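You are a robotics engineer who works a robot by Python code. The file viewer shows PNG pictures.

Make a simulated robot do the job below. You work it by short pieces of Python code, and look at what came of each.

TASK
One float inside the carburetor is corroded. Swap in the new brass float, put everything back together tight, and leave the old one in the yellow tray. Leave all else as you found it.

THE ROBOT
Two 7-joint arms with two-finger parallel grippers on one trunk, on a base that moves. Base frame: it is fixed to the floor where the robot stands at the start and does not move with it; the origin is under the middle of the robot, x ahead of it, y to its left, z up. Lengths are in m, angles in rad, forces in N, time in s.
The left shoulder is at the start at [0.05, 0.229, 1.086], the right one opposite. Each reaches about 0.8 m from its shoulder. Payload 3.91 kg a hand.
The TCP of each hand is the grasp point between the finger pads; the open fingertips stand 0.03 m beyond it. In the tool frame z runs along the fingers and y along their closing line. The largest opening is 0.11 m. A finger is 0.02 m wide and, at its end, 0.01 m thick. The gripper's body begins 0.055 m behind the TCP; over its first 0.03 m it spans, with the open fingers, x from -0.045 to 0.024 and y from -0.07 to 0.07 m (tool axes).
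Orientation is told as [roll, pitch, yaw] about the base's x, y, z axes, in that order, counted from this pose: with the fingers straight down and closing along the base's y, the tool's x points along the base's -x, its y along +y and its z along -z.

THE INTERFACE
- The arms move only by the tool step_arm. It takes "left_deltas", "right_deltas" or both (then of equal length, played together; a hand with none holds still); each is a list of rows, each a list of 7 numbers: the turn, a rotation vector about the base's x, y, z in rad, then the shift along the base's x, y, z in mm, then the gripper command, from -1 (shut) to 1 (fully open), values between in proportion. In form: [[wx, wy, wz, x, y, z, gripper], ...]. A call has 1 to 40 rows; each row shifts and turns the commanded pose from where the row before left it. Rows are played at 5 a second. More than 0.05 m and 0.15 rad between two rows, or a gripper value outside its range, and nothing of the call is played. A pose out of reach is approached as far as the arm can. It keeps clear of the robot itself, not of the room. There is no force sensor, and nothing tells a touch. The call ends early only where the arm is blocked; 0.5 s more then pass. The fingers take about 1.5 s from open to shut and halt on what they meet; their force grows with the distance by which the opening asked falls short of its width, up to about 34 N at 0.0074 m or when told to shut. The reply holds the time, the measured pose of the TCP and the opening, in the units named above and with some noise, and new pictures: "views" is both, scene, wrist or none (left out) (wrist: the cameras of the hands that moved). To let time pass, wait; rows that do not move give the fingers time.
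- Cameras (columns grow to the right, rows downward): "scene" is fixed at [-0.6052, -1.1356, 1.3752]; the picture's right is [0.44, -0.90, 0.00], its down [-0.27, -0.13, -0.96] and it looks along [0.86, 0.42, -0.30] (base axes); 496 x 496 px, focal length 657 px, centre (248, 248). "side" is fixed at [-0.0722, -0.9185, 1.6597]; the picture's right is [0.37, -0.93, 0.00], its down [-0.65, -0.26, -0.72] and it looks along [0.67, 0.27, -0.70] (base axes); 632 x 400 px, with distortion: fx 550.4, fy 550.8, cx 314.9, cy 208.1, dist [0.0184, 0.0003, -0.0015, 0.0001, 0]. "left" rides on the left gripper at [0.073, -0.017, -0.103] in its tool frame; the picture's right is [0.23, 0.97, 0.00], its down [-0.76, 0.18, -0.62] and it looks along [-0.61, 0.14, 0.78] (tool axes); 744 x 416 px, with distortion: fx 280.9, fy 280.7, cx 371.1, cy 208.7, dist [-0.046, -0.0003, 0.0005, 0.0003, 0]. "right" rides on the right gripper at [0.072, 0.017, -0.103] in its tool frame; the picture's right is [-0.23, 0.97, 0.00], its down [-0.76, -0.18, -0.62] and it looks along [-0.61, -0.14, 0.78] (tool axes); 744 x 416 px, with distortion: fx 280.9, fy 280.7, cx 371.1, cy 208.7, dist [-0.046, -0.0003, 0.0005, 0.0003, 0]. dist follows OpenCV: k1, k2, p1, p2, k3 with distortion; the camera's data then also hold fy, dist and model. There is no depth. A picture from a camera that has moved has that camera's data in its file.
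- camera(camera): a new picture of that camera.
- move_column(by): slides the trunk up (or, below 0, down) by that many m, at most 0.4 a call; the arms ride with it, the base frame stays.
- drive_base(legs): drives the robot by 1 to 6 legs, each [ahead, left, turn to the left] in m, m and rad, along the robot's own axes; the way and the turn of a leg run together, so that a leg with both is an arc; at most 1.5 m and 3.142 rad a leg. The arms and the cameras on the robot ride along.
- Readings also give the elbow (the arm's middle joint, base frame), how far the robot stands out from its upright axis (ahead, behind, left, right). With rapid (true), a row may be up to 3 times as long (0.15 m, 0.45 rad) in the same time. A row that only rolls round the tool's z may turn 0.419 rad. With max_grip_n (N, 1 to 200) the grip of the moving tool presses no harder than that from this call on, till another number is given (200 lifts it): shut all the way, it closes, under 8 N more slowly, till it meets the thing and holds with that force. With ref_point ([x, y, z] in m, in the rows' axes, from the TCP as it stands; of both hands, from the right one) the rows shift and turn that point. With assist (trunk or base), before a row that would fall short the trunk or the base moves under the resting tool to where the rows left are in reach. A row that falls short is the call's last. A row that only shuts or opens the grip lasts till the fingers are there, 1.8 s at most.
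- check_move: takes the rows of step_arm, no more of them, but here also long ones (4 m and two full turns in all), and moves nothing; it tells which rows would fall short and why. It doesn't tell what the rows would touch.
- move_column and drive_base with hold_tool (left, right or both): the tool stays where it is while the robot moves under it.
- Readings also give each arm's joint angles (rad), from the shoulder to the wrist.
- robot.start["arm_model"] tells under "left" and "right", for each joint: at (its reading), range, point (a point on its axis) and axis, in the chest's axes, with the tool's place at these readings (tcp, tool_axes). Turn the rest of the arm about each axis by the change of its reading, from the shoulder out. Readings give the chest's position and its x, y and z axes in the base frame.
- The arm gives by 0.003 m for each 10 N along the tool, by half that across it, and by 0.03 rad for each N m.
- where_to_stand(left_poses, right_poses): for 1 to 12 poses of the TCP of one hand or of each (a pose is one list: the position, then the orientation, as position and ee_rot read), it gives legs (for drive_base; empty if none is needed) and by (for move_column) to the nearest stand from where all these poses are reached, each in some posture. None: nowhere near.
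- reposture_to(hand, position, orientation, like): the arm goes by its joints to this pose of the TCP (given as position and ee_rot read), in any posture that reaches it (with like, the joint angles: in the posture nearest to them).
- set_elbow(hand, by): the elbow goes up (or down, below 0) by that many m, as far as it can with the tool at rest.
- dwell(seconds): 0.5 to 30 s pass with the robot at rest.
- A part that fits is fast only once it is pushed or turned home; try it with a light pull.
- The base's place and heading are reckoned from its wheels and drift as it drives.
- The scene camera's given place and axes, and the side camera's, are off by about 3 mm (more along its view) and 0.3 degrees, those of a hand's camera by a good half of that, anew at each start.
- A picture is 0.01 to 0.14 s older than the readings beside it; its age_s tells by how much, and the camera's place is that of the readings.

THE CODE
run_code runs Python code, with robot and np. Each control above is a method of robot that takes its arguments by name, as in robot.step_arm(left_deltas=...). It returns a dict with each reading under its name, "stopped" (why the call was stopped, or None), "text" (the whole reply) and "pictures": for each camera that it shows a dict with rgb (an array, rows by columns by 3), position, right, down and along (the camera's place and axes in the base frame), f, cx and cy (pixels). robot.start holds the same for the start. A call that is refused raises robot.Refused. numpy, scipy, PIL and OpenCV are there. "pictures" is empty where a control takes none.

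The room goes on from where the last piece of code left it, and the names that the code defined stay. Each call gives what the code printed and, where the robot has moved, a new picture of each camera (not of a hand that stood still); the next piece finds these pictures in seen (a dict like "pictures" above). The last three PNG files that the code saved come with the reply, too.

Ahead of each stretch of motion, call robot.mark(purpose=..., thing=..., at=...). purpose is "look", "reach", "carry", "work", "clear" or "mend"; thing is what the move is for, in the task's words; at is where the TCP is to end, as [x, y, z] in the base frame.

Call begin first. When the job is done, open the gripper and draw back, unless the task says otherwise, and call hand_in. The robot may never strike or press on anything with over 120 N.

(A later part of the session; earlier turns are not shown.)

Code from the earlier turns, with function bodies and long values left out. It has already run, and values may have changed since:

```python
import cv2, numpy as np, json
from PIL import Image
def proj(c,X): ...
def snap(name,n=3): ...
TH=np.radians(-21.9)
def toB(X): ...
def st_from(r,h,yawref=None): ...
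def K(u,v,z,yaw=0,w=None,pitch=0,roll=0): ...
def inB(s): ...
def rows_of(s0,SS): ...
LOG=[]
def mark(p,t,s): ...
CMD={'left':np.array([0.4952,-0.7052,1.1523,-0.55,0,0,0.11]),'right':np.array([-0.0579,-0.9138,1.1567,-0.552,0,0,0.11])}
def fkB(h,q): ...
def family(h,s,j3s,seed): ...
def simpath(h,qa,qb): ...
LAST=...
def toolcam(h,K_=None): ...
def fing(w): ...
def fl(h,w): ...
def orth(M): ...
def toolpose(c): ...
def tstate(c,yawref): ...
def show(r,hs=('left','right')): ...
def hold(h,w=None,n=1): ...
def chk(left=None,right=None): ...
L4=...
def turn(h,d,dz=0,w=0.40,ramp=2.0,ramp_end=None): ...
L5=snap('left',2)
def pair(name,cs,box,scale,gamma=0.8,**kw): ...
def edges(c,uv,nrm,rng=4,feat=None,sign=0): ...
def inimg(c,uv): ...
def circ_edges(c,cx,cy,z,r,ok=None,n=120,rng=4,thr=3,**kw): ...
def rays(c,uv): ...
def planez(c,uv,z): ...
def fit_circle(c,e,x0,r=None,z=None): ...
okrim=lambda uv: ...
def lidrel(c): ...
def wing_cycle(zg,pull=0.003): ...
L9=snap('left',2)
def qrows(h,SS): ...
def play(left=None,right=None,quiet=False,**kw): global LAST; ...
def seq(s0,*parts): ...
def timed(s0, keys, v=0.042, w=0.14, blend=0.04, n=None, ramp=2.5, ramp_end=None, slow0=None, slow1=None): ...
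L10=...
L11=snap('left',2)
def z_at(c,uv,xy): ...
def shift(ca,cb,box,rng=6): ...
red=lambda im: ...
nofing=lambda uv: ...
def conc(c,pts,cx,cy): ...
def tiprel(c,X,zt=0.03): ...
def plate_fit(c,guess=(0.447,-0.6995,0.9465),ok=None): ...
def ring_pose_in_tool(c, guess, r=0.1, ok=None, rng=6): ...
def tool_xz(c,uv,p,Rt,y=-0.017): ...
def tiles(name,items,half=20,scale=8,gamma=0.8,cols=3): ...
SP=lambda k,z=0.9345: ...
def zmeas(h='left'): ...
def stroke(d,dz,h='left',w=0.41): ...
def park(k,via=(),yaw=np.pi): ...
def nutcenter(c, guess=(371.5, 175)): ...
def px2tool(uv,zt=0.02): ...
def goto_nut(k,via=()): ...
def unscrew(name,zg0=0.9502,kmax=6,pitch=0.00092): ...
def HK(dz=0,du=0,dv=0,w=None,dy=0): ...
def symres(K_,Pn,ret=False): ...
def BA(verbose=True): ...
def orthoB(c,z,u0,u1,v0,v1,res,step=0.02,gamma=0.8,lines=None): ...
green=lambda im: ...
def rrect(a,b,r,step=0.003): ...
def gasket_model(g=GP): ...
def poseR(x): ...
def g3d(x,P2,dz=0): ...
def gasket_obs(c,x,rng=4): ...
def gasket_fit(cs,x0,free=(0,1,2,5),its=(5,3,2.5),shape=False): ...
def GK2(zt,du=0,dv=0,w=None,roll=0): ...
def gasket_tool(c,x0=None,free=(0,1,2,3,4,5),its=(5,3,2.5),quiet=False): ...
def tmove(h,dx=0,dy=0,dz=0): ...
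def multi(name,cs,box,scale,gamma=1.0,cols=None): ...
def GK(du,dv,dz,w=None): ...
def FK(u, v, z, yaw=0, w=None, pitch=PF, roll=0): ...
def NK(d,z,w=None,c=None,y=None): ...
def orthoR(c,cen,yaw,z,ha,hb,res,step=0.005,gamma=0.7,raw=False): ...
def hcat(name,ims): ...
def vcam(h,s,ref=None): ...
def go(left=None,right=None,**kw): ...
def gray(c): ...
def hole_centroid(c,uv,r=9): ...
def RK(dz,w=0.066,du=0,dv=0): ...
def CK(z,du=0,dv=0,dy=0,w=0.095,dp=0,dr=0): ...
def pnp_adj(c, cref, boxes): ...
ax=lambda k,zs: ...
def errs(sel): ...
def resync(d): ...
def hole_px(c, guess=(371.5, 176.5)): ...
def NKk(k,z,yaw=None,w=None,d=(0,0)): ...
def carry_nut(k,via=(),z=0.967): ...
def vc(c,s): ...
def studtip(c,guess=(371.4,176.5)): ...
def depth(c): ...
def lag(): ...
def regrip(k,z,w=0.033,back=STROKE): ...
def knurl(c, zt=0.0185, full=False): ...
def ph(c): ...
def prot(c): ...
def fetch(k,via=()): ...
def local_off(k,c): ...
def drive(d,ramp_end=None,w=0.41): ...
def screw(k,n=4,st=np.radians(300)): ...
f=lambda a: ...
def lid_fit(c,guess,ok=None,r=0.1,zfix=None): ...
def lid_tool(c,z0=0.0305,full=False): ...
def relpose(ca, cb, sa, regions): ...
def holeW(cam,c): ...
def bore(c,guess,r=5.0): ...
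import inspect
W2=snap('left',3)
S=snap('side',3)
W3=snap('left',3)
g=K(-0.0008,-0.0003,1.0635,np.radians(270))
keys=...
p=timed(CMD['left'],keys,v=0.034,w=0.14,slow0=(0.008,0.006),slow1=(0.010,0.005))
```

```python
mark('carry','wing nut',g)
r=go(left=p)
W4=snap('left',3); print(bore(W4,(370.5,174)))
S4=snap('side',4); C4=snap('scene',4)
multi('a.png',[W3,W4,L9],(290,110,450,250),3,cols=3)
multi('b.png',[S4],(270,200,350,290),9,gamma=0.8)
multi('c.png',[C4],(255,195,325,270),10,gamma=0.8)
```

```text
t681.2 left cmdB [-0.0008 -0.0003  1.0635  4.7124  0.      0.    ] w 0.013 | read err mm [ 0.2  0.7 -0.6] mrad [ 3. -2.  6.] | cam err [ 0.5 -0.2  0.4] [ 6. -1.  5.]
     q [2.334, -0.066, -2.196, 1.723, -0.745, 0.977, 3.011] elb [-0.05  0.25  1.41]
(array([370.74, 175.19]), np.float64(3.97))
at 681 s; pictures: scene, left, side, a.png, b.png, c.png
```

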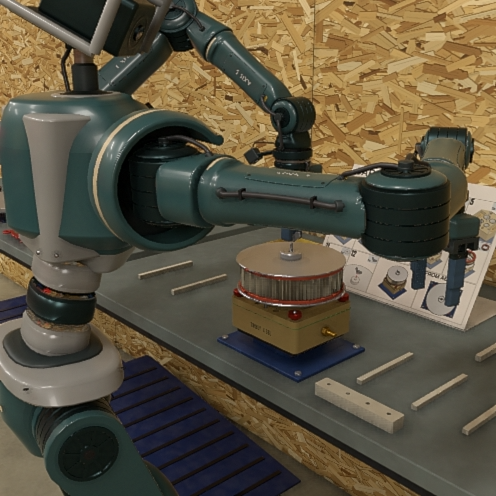

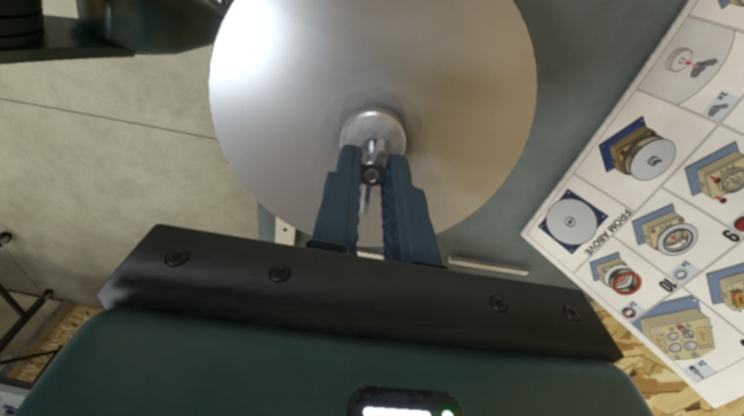

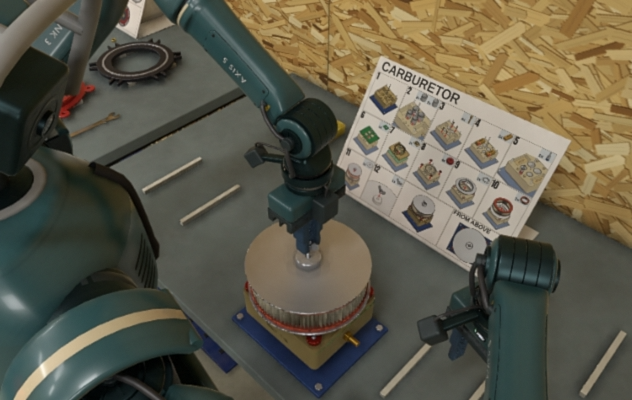

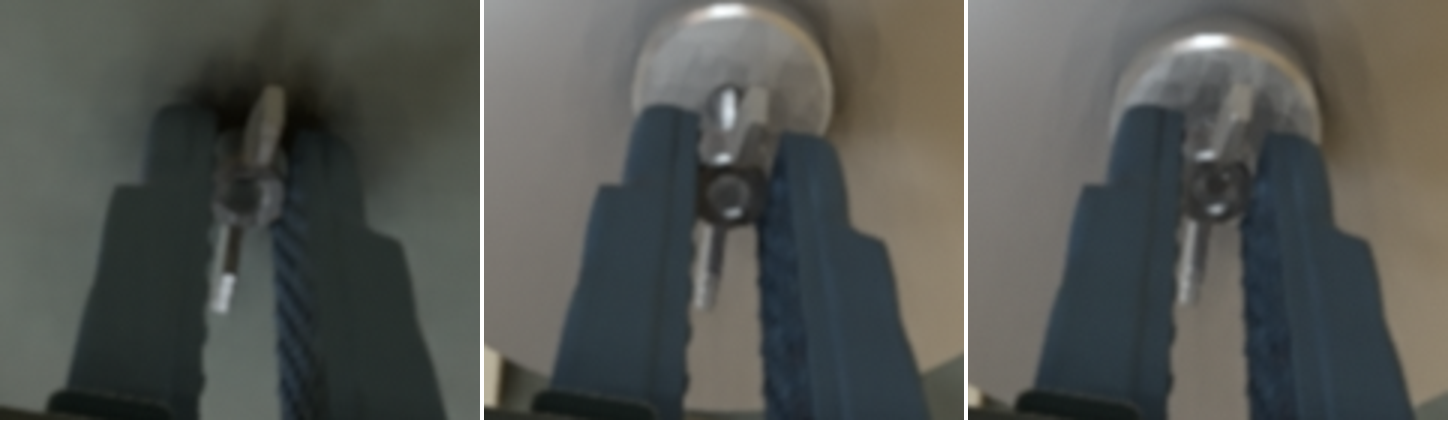

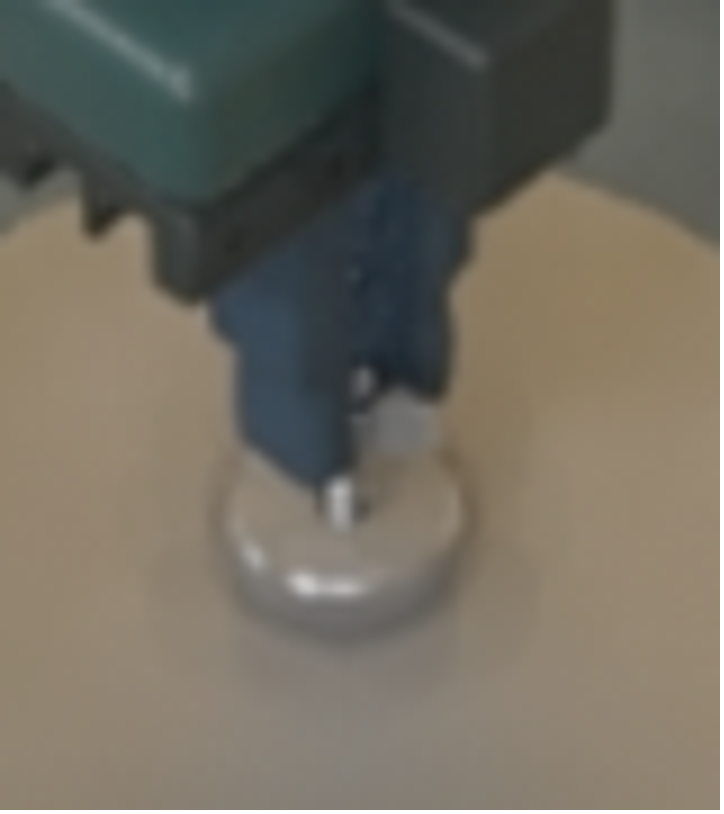

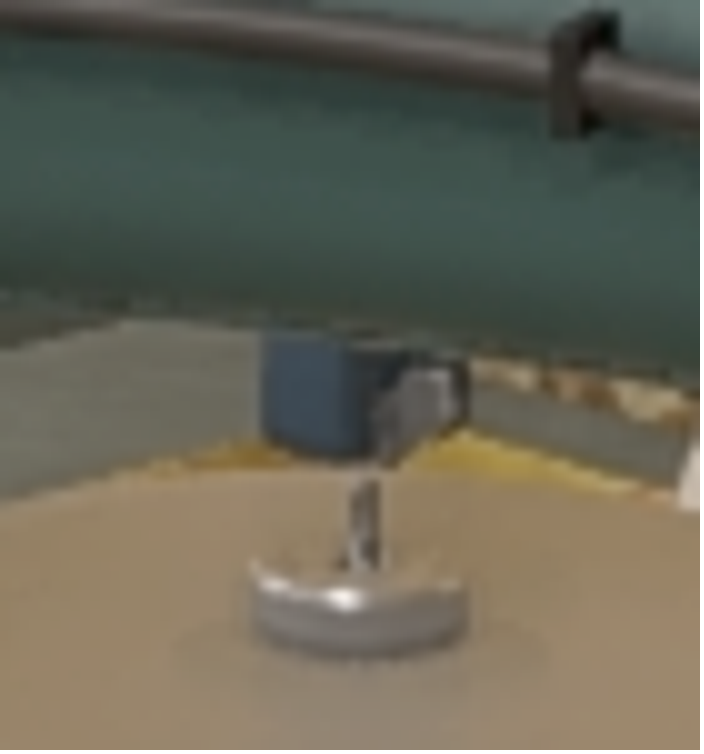

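```python
im=Image.fromarray(W4['rgb']).crop((335,100,410,220)).resize((750,1200),Image.BICUBIC)
from PIL import ImageDraw
d=ImageDraw.Draw(im)
tc=toolcam('left')
b=px2tool((370.5,175.1),0.020); print(b)
for zt,rr,col in ((0.020,0.003,'red'),(0.032,0.007,'yellow'),(1.0638-1.011,0.003,'cyan'),(1.0638-1.011,0.02,'lime')):
    a=np.radians(np.arange(0,361,10)); P=np.c_[b[0]+rr*np.cos(a),b[1]+rr*np.sin(a),np.full(len(a),zt)]
    q=np.array([proj(tc,x) for x in P]).reshape(-1,2)
    d.line([tuple((x+0.5-[335,100])*10) for x in q],fill=col,width=1)
im.save('a.png')
```

```text
[-0.0004 -0.0002  0.02  ]
at 681 s; pictures: a.png
```

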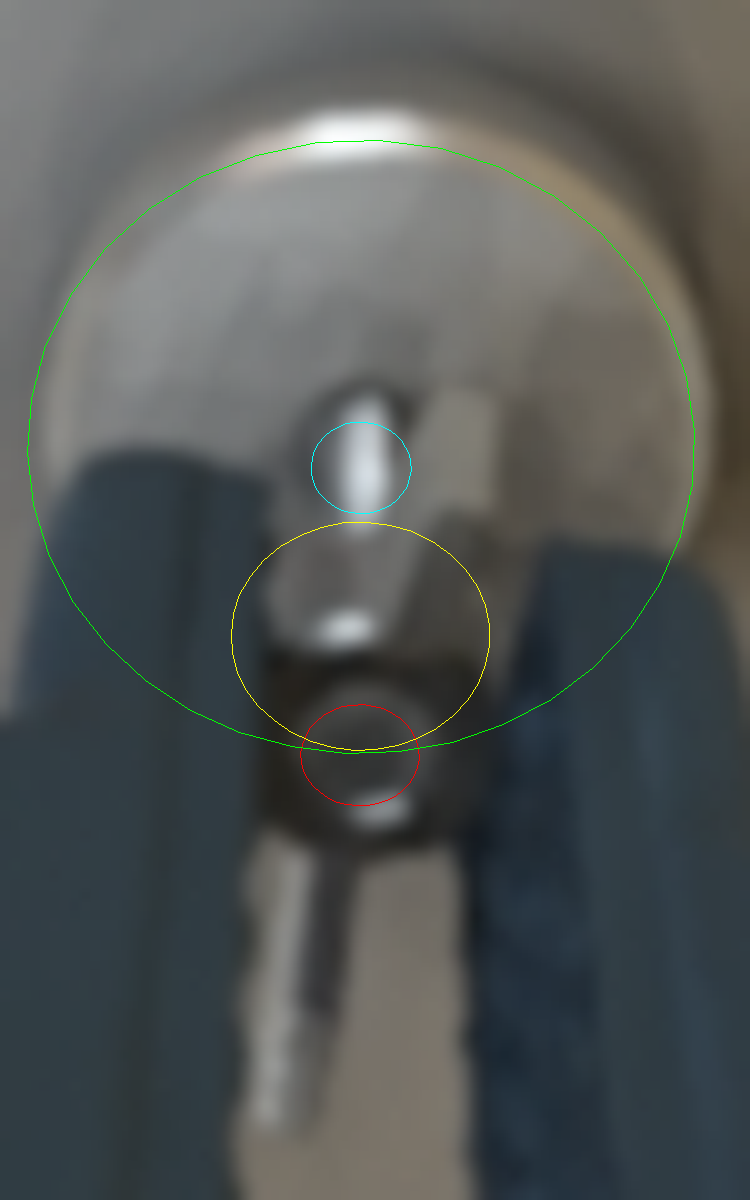

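```python
for n,c,z0 in (('W4',W4,0.065),('L9',L9,0.053),('L5',L5,0.043),('L4',L4,0.043)):
    print(n,lid_tool(c,z0), toB(tstate(c,0)[:3]).round(4), np.round(tstate(c,0)[3:6]-[TH,0,0],4))
print('bore W4',px2tool((370.6,175.1),0.0200)*1000, 'L10',px2tool((370.1,174.0),0.020)*1000)
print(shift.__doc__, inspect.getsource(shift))
```

```text
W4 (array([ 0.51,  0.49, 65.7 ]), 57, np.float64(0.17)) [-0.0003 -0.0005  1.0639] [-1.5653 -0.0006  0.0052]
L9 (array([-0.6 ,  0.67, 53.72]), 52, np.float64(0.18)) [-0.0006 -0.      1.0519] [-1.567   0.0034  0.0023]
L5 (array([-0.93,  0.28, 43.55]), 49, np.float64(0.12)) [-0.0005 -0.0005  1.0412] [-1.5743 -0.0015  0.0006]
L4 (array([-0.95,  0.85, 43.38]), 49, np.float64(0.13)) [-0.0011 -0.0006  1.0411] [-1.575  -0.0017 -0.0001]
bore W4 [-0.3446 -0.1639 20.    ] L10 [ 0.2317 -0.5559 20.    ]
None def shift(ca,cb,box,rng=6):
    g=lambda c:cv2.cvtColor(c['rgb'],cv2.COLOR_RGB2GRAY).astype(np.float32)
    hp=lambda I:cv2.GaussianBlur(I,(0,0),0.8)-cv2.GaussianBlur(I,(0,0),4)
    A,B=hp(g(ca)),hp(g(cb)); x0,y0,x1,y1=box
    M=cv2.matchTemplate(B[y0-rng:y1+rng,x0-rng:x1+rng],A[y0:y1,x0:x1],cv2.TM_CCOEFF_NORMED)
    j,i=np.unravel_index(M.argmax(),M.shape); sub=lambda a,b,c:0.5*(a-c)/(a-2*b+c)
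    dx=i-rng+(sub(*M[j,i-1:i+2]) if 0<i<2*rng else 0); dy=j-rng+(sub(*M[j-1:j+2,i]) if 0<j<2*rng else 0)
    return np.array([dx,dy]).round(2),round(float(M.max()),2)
at 681 s; pictures: none, as the robot has not moved
```

```python
g=K(-0.0008,0.0003,1.0555,np.radians(270))
mark('carry','wing nut',K(-0.0008,0.0003,1.047))
p=timed(CMD['left'],[K(-0.0008,0.0003,1.0615,np.radians(270)),g],v=0.002,ramp=1,blend=0.001)
r=go(left=p); print(len(p),round((zmeas()-CMD['left'][2])*1000,1))
W5=snap('left',3); print(lid_tool(W5,0.057))
multi('a.png',[W4,W5,L9],(290,110,450,250),3,cols=3)
```

```text
t682.7 left cmdB [-0.0008  0.0003  1.0555  4.7124  0.      0.    ] w 0.013 | read err mm [-0.3  1.1  0.5] mrad [ 3. -2.  4.] | cam err [-0.6  0.3 -0.6] [4. 0. 5.]
     q [2.323, -0.072, -2.208, 1.73, -0.756, 0.958, 3.016] elb [-0.05  0.25  1.41]
6 0.1
(array([-0.71,  0.42, 57.58]), 53, np.float64(0.14))
at 683 s; pictures: scene, left, side, a.png
```

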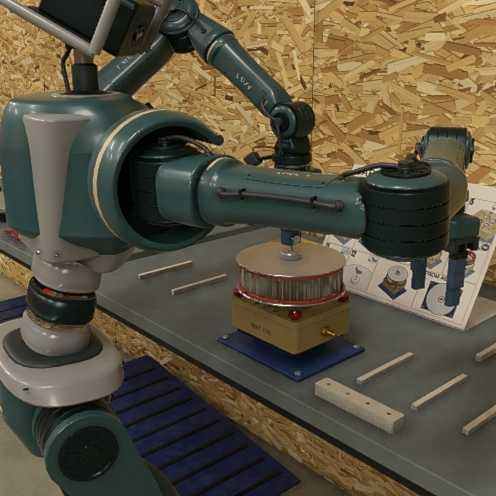

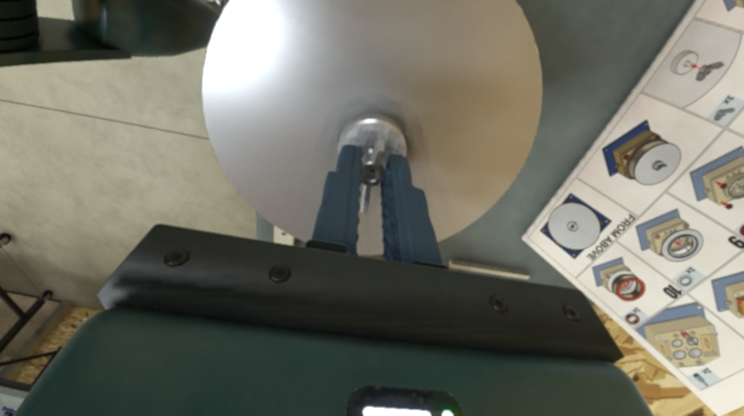

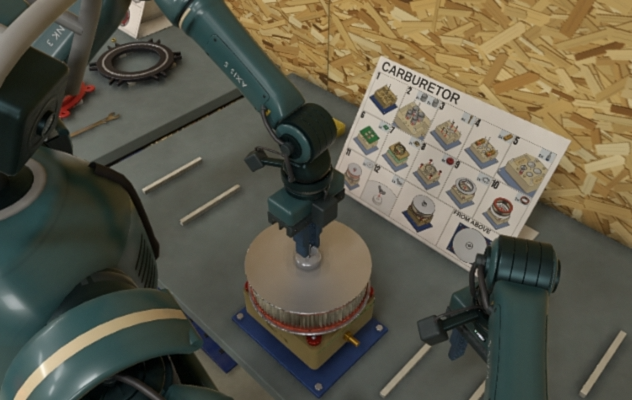

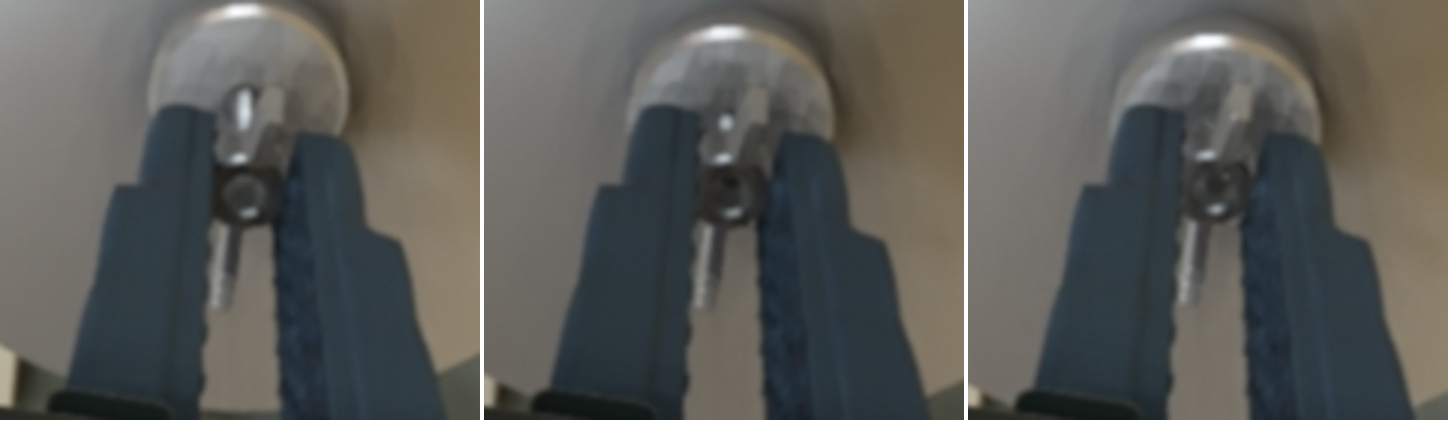

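```python
g=K(-0.0008,0.0000,1.0460,np.radians(270))
p=timed(CMD['left'],[g],v=0.002,ramp=1)
r=go(left=p); print(len(p),round((zmeas()-CMD['left'][2])*1000,1))
W6=snap('left',3); print(lid_tool(W6,0.049))
multi('a.png',[W5,W6,L5],(290,110,450,250),3,cols=3)
```

```text
t684.0 left cmdB [-0.0008 -0.      1.046   4.7124  0.      0.    ] w 0.013 | read err mm [2.2 0.1 1.5] mrad [ 4. -0.  5.] | cam err [0.3 1.4 2. ] [4. 1. 6.]
     q [2.311, -0.08, -2.218, 1.731, -0.766, 0.937, 3.021] elb [-0.05  0.24  1.4 ]
6 1.7
(array([-0.23, -0.05, 49.43]), 50, np.float64(0.11))
at 684 s; pictures: scene, left, side, a.png
```

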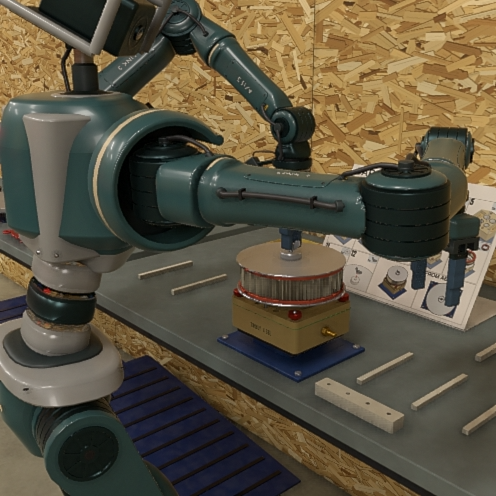

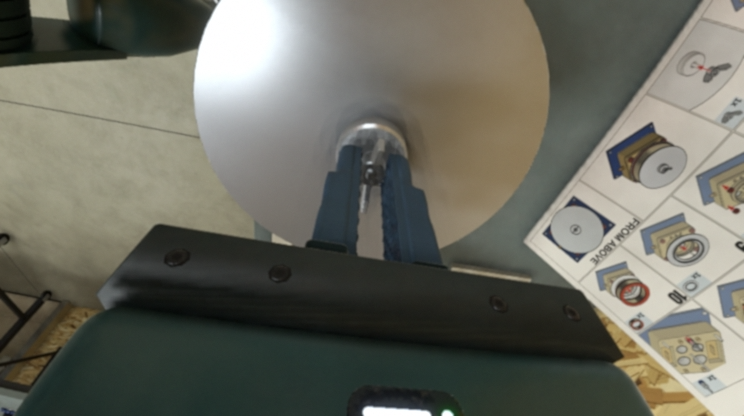

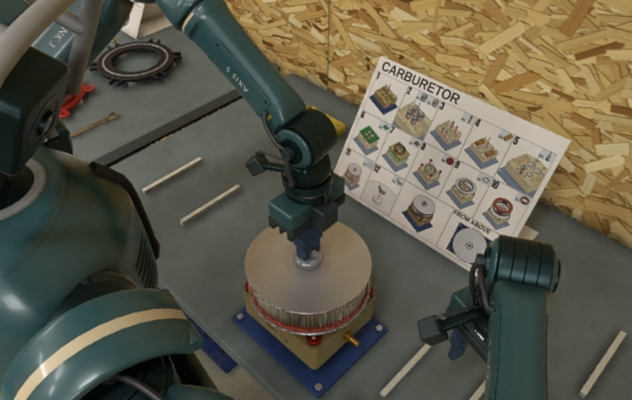

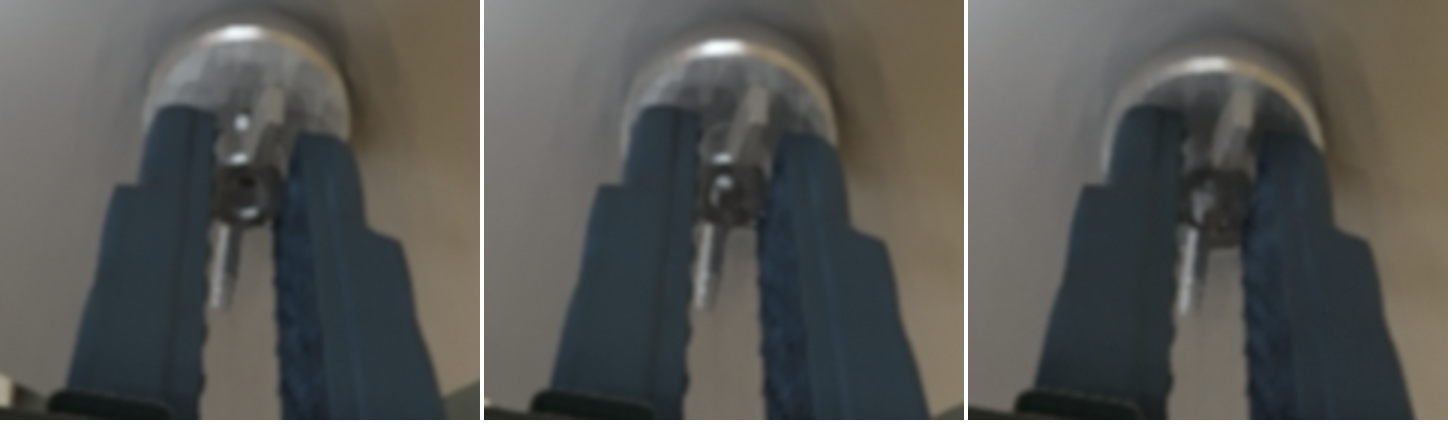

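```python
g=K(-0.0008,-0.0003,1.0452,np.radians(-90))
mark('work','wing nut',K(-0.0008,-0.0003,1.0427))
p=timed(CMD['left'],[g],w=0.40,ramp=2.0,ramp_end=1.5)
print(len(p),np.abs(np.diff(np.r_[CMD['left'][3],p[:,3]])).max())
```

```text
18 0.38468481472528165
at 684 s; pictures: none, as the robot has not moved
```

```python
r=go(left=p); print(round((zmeas()-CMD['left'][2])*1000,1),lag())
W7=snap('left',3); print(lid_tool(W7,0.048))
multi('a.png',[W6,W7,L5],(290,110,450,250),3,cols=3)
```

```text
t688.0 left cmdB [-0.0008 -0.0003  1.0452 -1.5708  0.      0.    ] w 0.013 | read err mm [0.9 0.5 0.7] mrad [-4.  7.  0.] | cam err [0.6 1.1 1.2] [-3.  3.  1.]
     q [1.733, 0.141, -1.635, 1.731, -1.417, 1.501, -2.969] elb [0.03 0.3  1.25]
0.9 -3.3
(array([-0.05,  0.32, 48.33]), 50, np.float64(0.11))
at 688 s; pictures: scene, side, a.png
```

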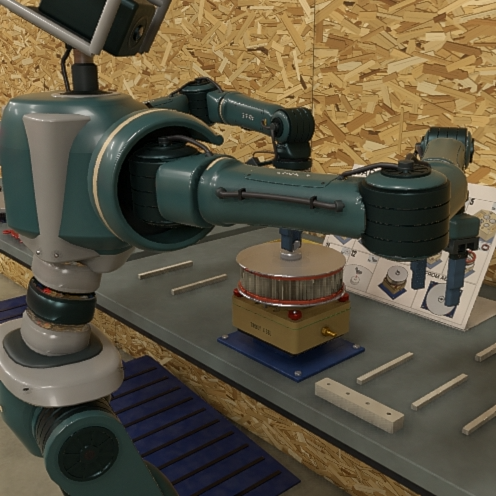

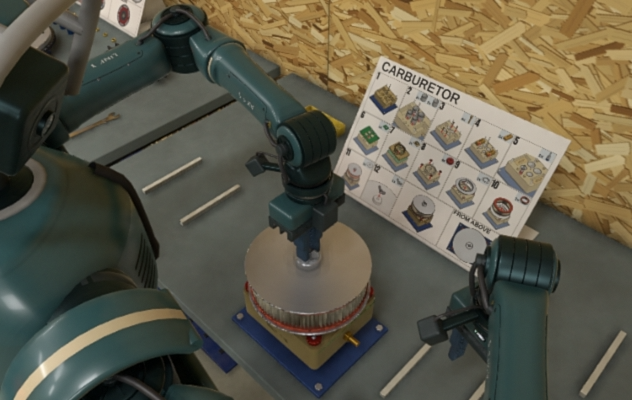

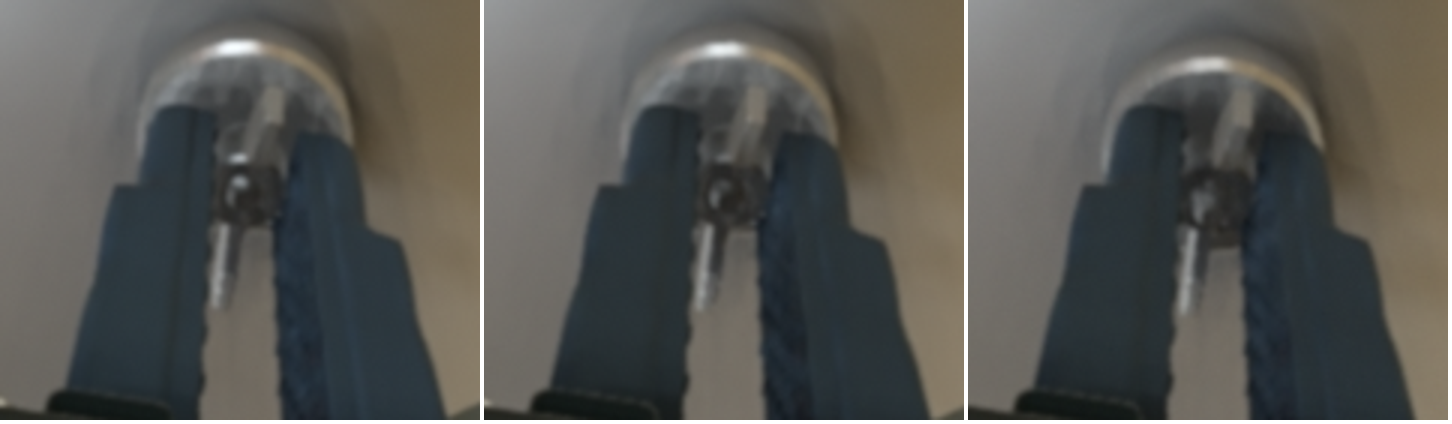

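```python
def wregrip(z,yaw=270):
    a=hold('left',0.052)
    g=K(-0.0008,-0.0003,z,np.radians(yaw),0.052)
    b=timed(a[0],[g],w=0.41,ramp=1.5)
    c=np.r_[g[:6],0.0][None]
    go(left=np.vstack([a,b,c]),quiet=True)
    return LAST['left_opening'] if 'left_opening' in LAST else None
def wstroke(deg,w=0.41,ramp=1.5):
    d=-np.radians(deg)
    go(left=turn('left',d,dz=-0.001*deg/360,w=w,ramp=ramp),quiet=True)
    c=snap('left',2)
    print('yaw',round(np.degrees(inB(CMD['left'])[3])),'z',round(CMD['left'][2],4),'zerr',round((zmeas()-CMD['left'][2])*1000,1),'lag',lag(),'lid',lid_tool(c,CMD['left'][2]-0.9978)[0],'w',round(st_from(LAST,'left',CMD['left'][3])[6],4))
    return c
wregrip(1.0457); G2=snap('left',2); print(lid_tool(G2,0.048), st_from(LAST,'left',CMD['left'][3])[6])
multi('a.png',[W7,G2],(290,110,450,250),3,cols=3)
ok=abs(st_from(LAST,'left',CMD['left'][3])[6]-0.013)<0.002
if ok:
    T2=wstroke(360)
    multi('a.png',[W7,G2,T2],(290,110,450,250),3,cols=3)
```

```text
(array([ 0.29,  0.01, 47.83]), 50, np.float64(0.1)) 0.013
yaw -90 z 1.0447 zerr 0.0 lag -2.2 lid [ 0.51  0.07 46.78] w 0.013
at 697 s; pictures: scene, side, a.png
```

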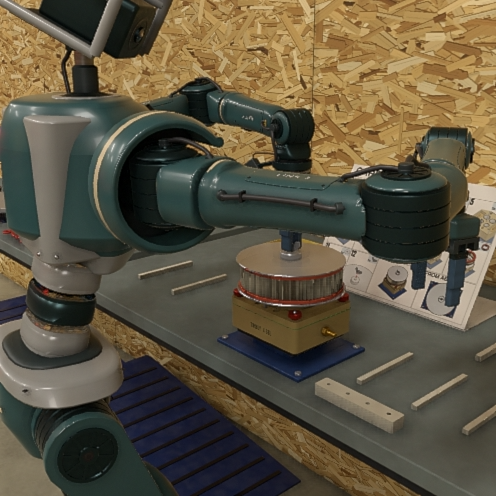

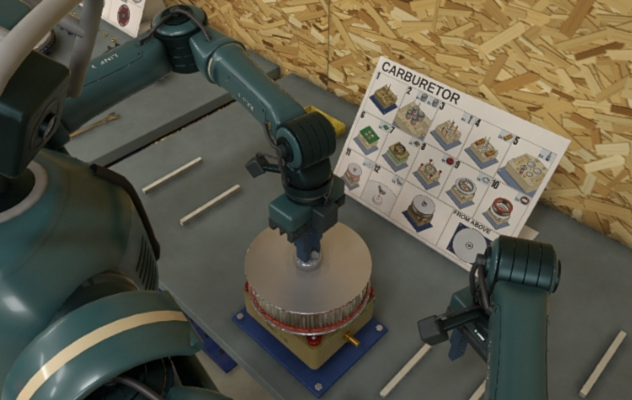

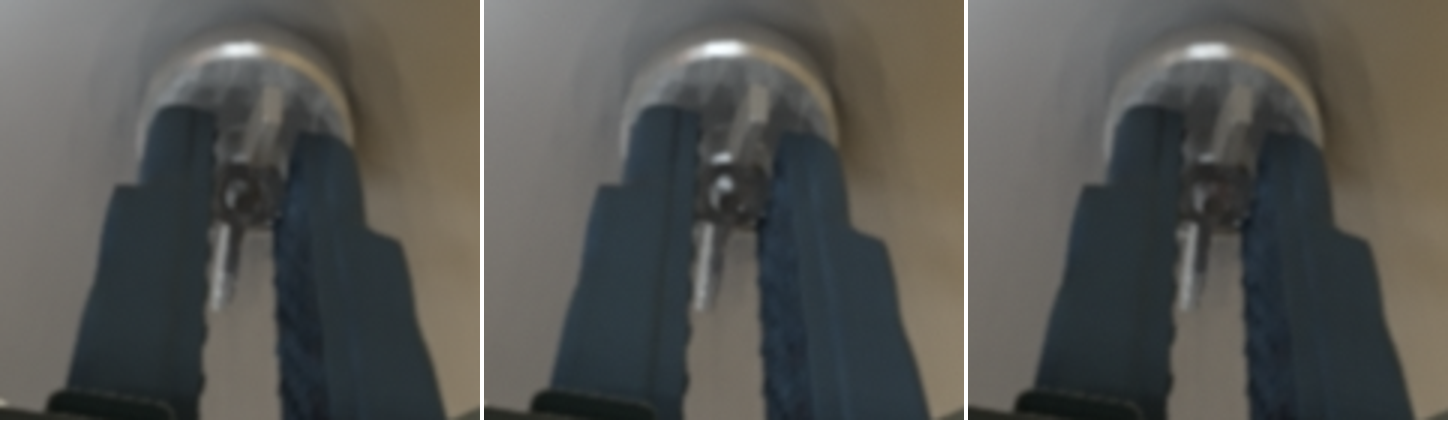

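```python
wregrip(1.0447); G3=snap('left',2); w=st_from(LAST,'left',CMD['left'][3])[6]; print(lid_tool(G3,0.047), w)
if abs(w-0.013)<0.002:
    T3=wstroke(360)
    multi('a.png',[T2,G3,T3,L5],(290,110,450,250),2.4,cols=4)
```

```text
(array([ 0.15, -0.12, 46.92]), 50, np.float64(0.16)) 0.013
yaw -90 z 1.0437 zerr 0.4 lag -1.9 lid [ 0.46  0.36 46.05] w 0.013
at 707 s; pictures: scene, side, a.png
```

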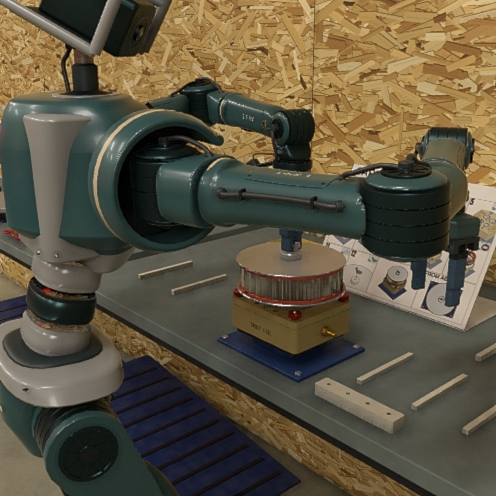

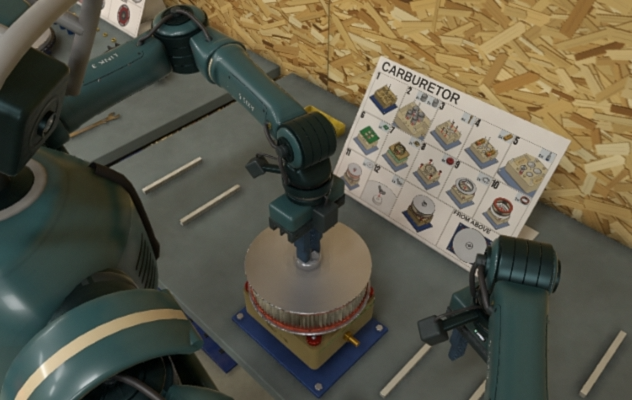

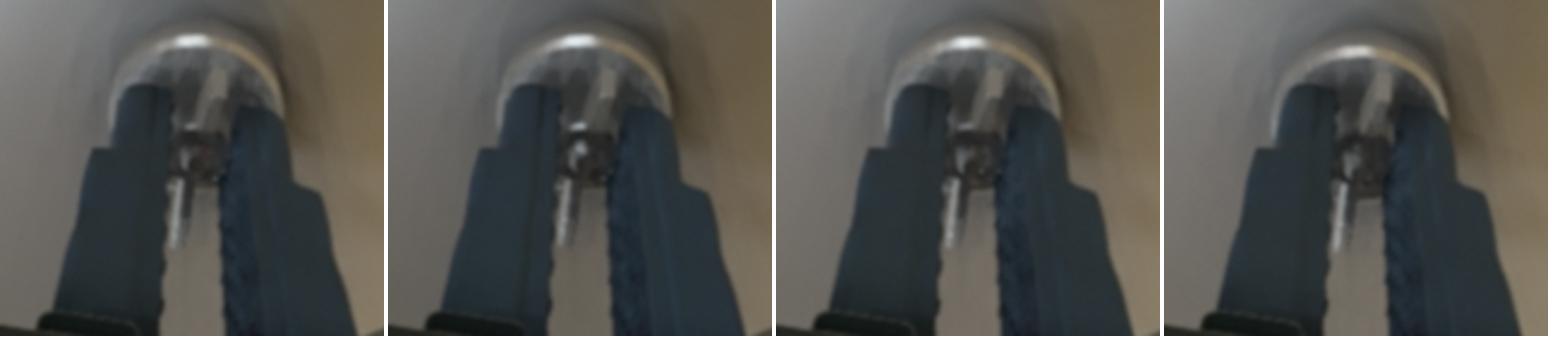

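```python
def wingshift(a,b):
    return shift(a,b,(374,136,386,160),rng=5), shift(a,b,(360,188,369,216),rng=5)
print('T3->L5',wingshift(T3,L5),'T2->T3',wingshift(T2,T3))
wregrip(1.0438); G4=snap('left',2); w=st_from(LAST,'left',CMD['left'][3])[6]; print(lid_tool(G4,0.046), w)
TS=[]
if abs(w-0.013)<0.002:
    for deg in (150,55,55,50,50):
        c=wstroke(deg); TS.append(c); print('   ',wingshift(G4,c))
        if lag()>8: break
multi('a.png',[G4]+TS,(320,120,420,240),3,cols=6)
```

```text
T3->L5 ((array([0.36, 2.26]), 0.95), (array([0.01, 1.62]), 0.99)) T2->T3 ((array([ 0.03, -0.13]), 0.98), (array([-0.06, -0.2 ]), 0.99))
(array([ 0.1 , -0.07, 46.05]), 49, np.float64(0.16)) 0.013
yaw 120 z 1.0434 zerr 0.1 lag -2.3 lid [-1.97 -0.02 45.51] w 0.013
    ((array([ 1.05, -2.84]), 0.58), (array([-0.89, -3.09]), 0.91))
yaw 65 z 1.0432 zerr 0.3 lag -0.3 lid [-1.83  0.85 45.49] w 0.013
    ((array([0.2 , 2.81]), 0.76), (array([ 0.09, -1.8 ]), 0.9))
yaw 10 z 1.0431 zerr 0.2 lag -0.9 lid [-0.6   1.26 45.19] w 0.013
    ((array([-0.08,  0.8 ]), 0.89), (array([ 0.08, -1.33]), 0.83))
yaw -40 z 1.0429 zerr 0.4 lag 0.2 lid [-0.12  0.93 45.08] w 0.013
    ((array([-0.78,  1.82]), 0.86), (array([-0.04, -0.28]), 0.91))
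yaw -90 z 1.0428 zerr 0.6 lag -0.7 lid [ 0.    0.35 45.06] w 0.013
    ((array([-0.54,  0.03]), 0.95), (array([0.11, 0.27]), 0.99))
at 719 s; pictures: scene, side, a.png
```

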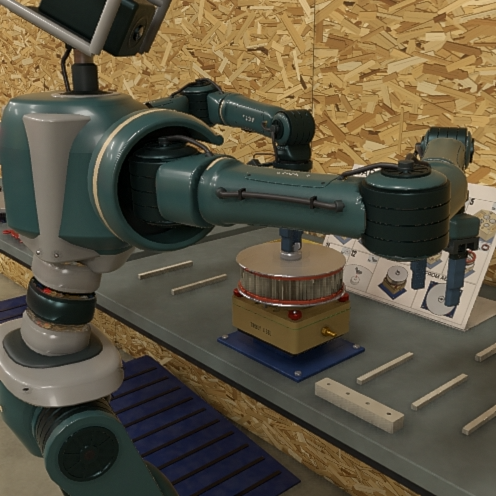

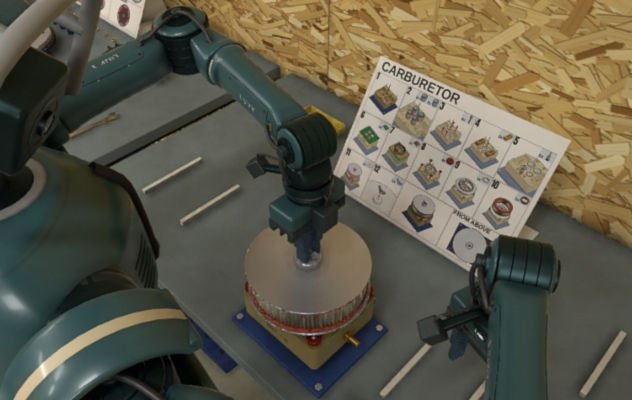

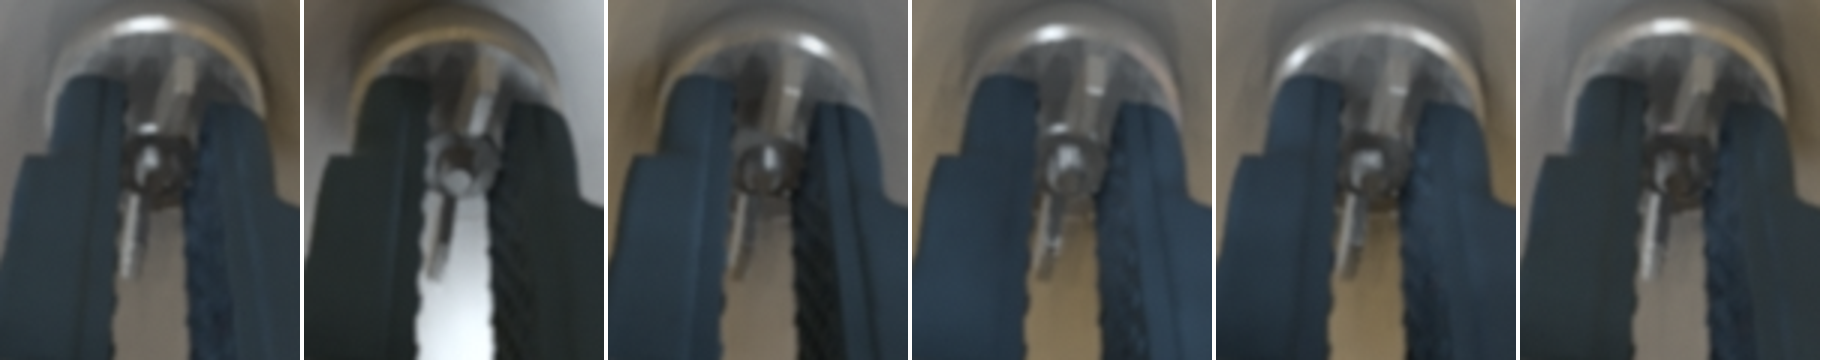

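```python
T4=TS[-1]
wregrip(1.0431); G5=snap('left',2); w=st_from(LAST,'left',CMD['left'][3])[6]; print(lid_tool(G5,0.045), w)
TS=[]
if abs(w-0.013)<0.002:
    for deg in (45,)*8:
        c=wstroke(deg); TS.append(c); sh=wingshift(G5,c); print('   ',sh)
        if lag()>5.5 or abs(sh[1][0][0])>2.0: break
multi('a.png',[G5]+TS,(320,120,420,240),3,cols=5)
```

```text
(array([ 0.11,  0.1 , 45.17]), 49, np.float64(0.11)) 0.013
yaw 225 z 1.043 zerr 0.3 lag 7.0 lid [-0.43 -0.83 45.05] w 0.013
    ((array([-1.63,  5.  ]), 0.66), (array([ 0.02, -2.96]), 0.84))
at 726 s; pictures: scene, left, side, a.png
```

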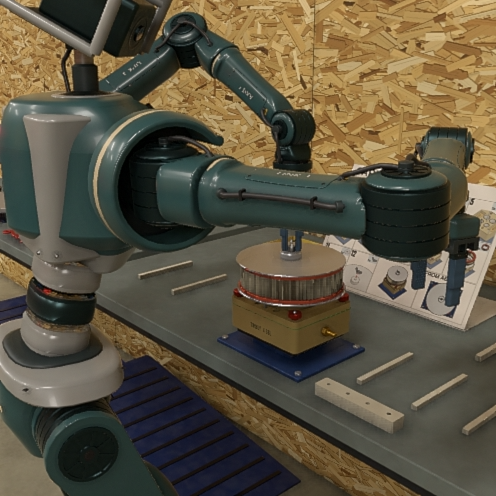

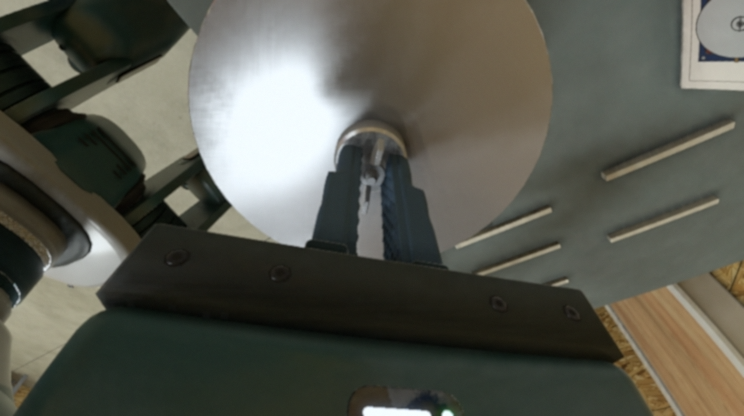

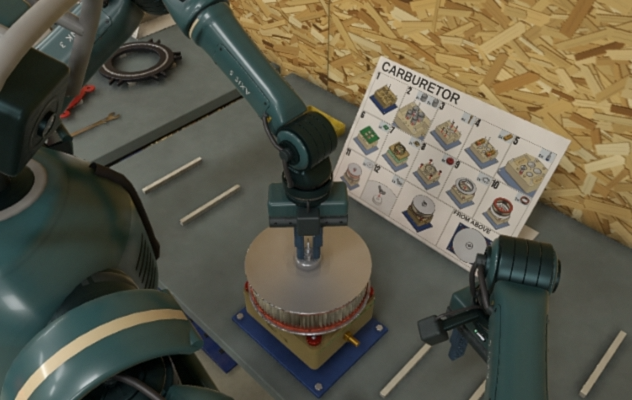

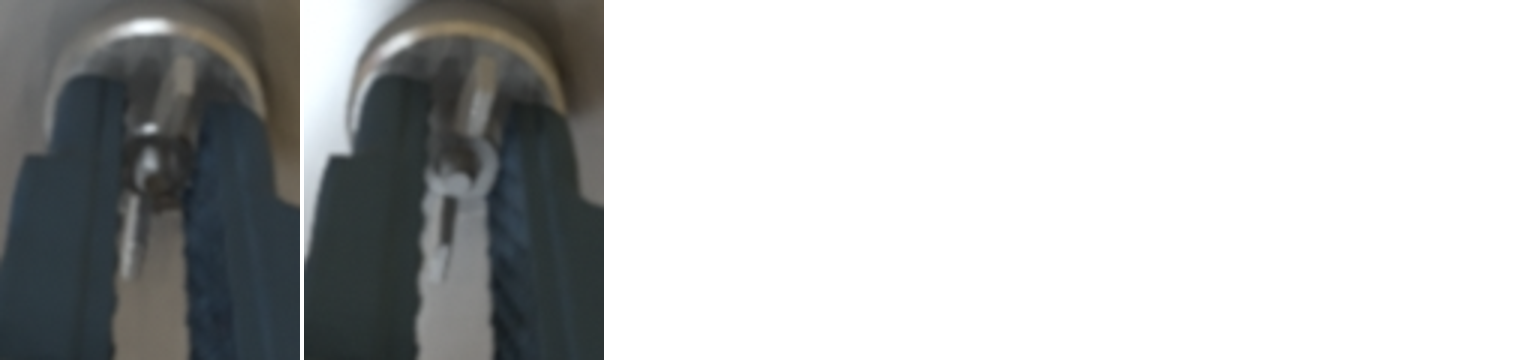

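```python
T5a=TS[-1]
c=wstroke(30,w=0.25); T5b=c
multi('a.png',[G5,T5a,T5b],(335,125,410,225),6,cols=5)
```

```text
yaw 195 z 1.0429 zerr -0.0 lag 6.4 lid [-0.89 -1.01 45.04] w 0.0131
at 727 s; pictures: scene, left, side
```

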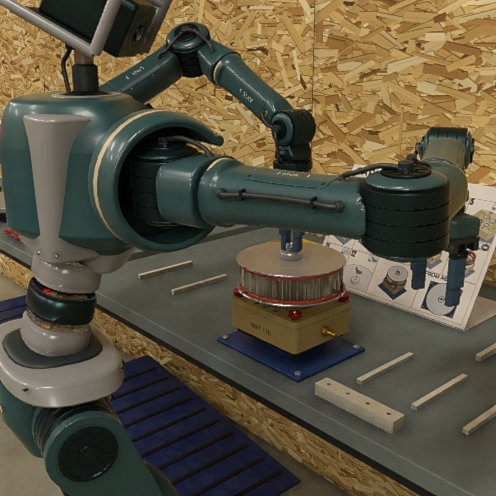

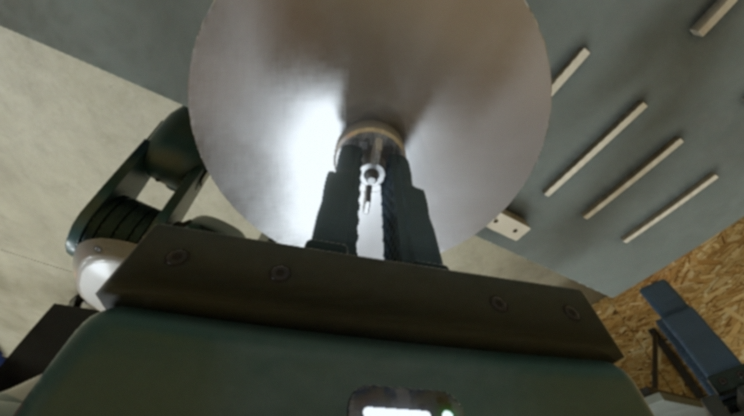

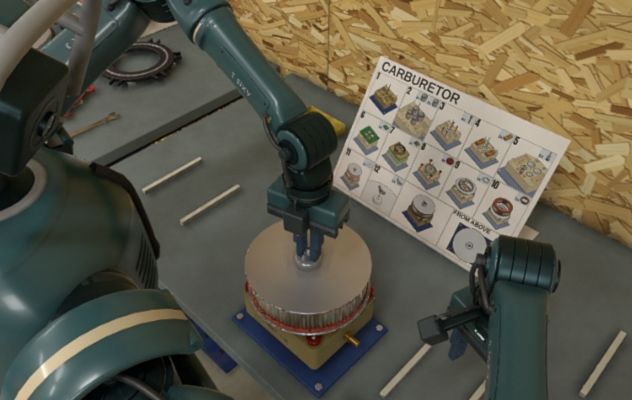

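```python
multi('w5.png',[G5,T5a,T5b],(335,125,410,225),6,cols=3)
```

```text
at 727 s; pictures: w5.png
```

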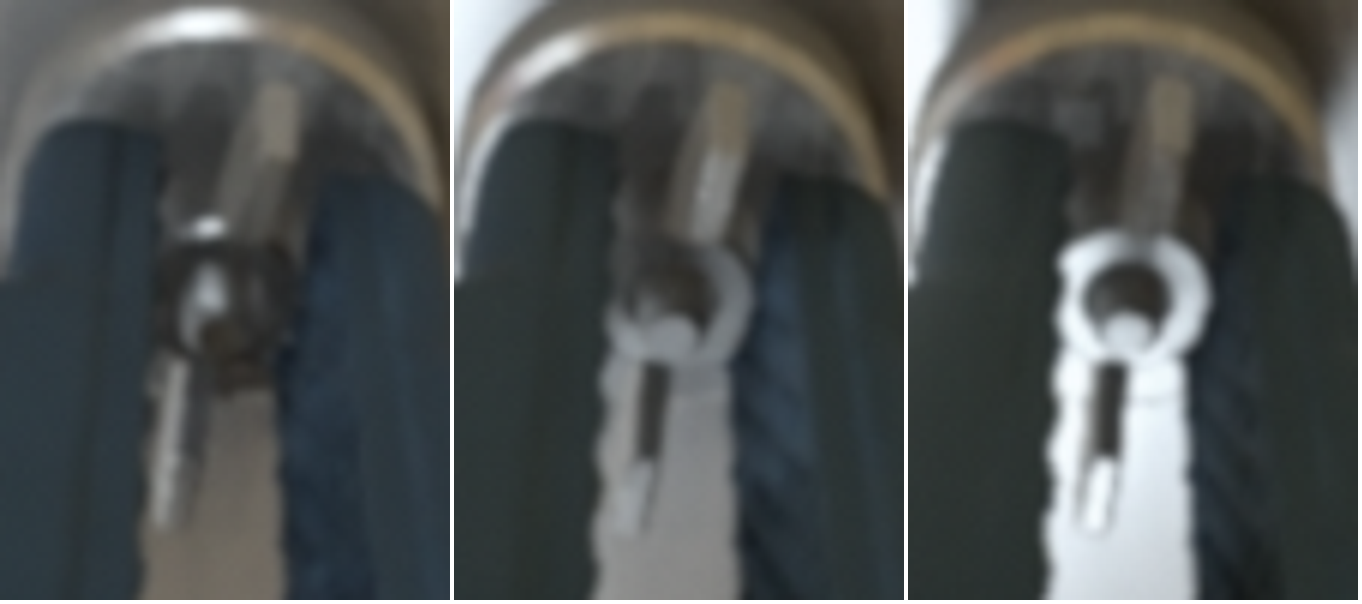

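```python
c=wstroke(25,w=0.2); T5c=c
multi('w5c.png',[G5,T5b,T5c],(335,125,410,225),6,cols=3)
```

```text
yaw 170 z 1.0428 zerr 0.4 lag 9.1 lid [-0.98 -0.62 45.11] w 0.0132
at 728 s; pictures: scene, left, side, w5c.png
```

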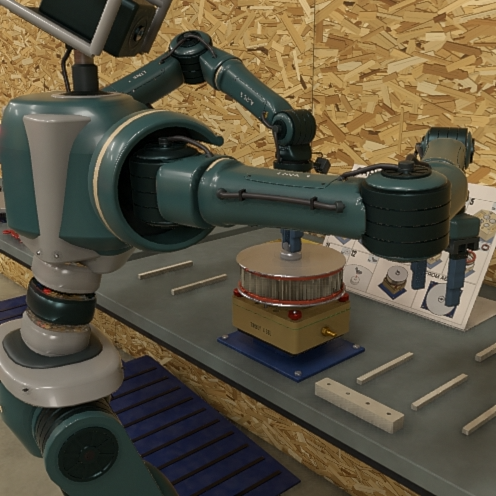

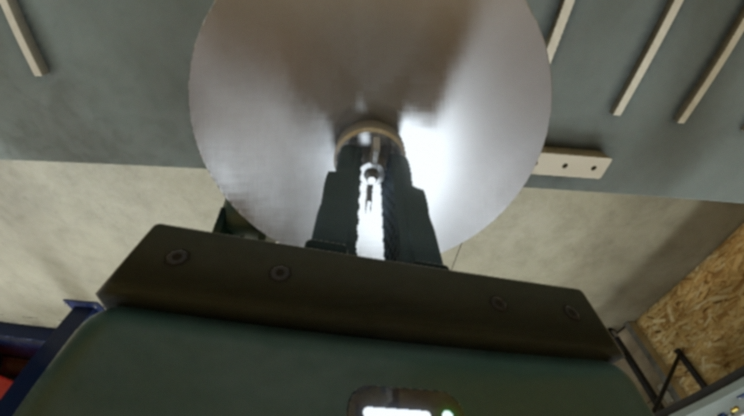

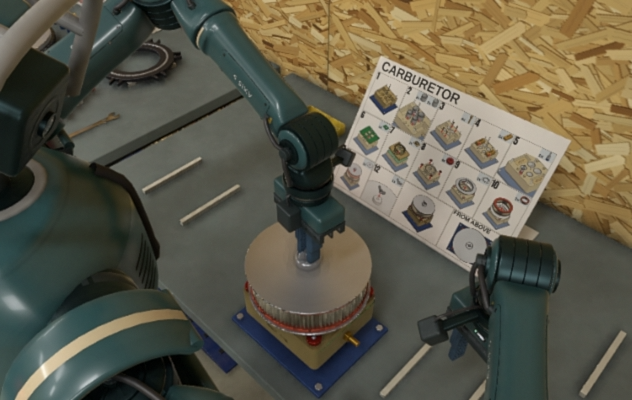

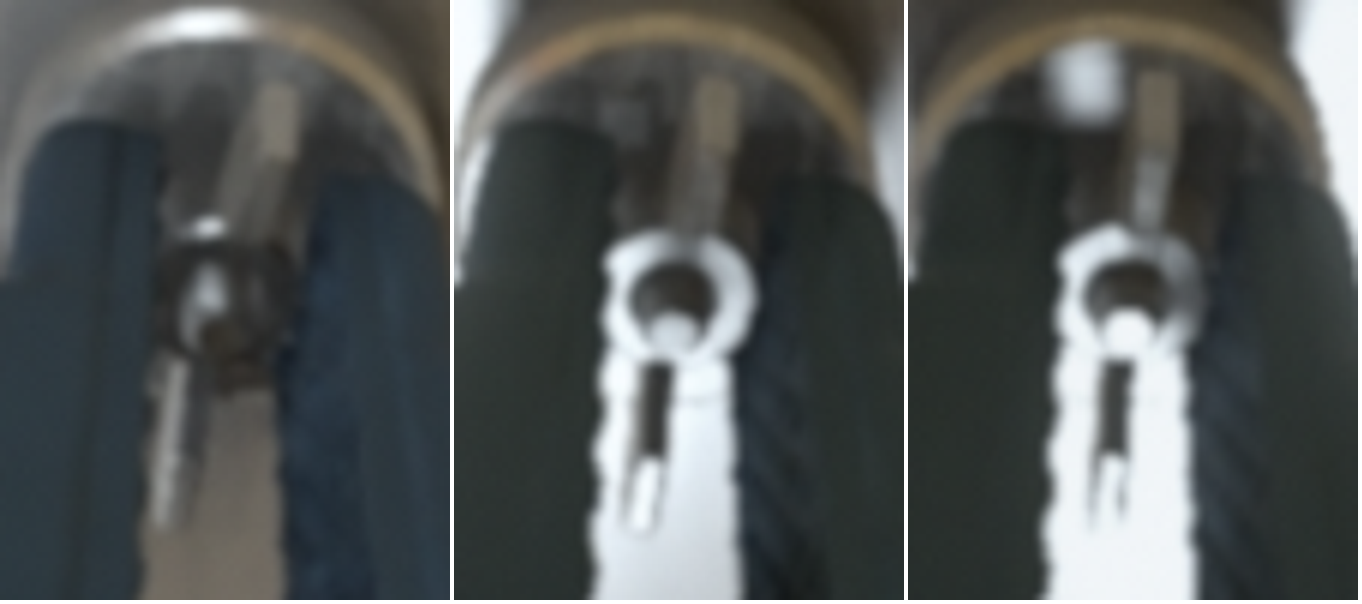

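```python
c=wstroke(25,w=0.2); T5d=c
multi('w5d.png',[T5b,T5c,T5d],(335,125,410,225),6,cols=3)
```

```text
yaw 145 z 1.0428 zerr 0.2 lag 14.4 lid [ 0.25 -0.32 45.15] w 0.0142
at 729 s; pictures: scene, left, side, w5d.png
```

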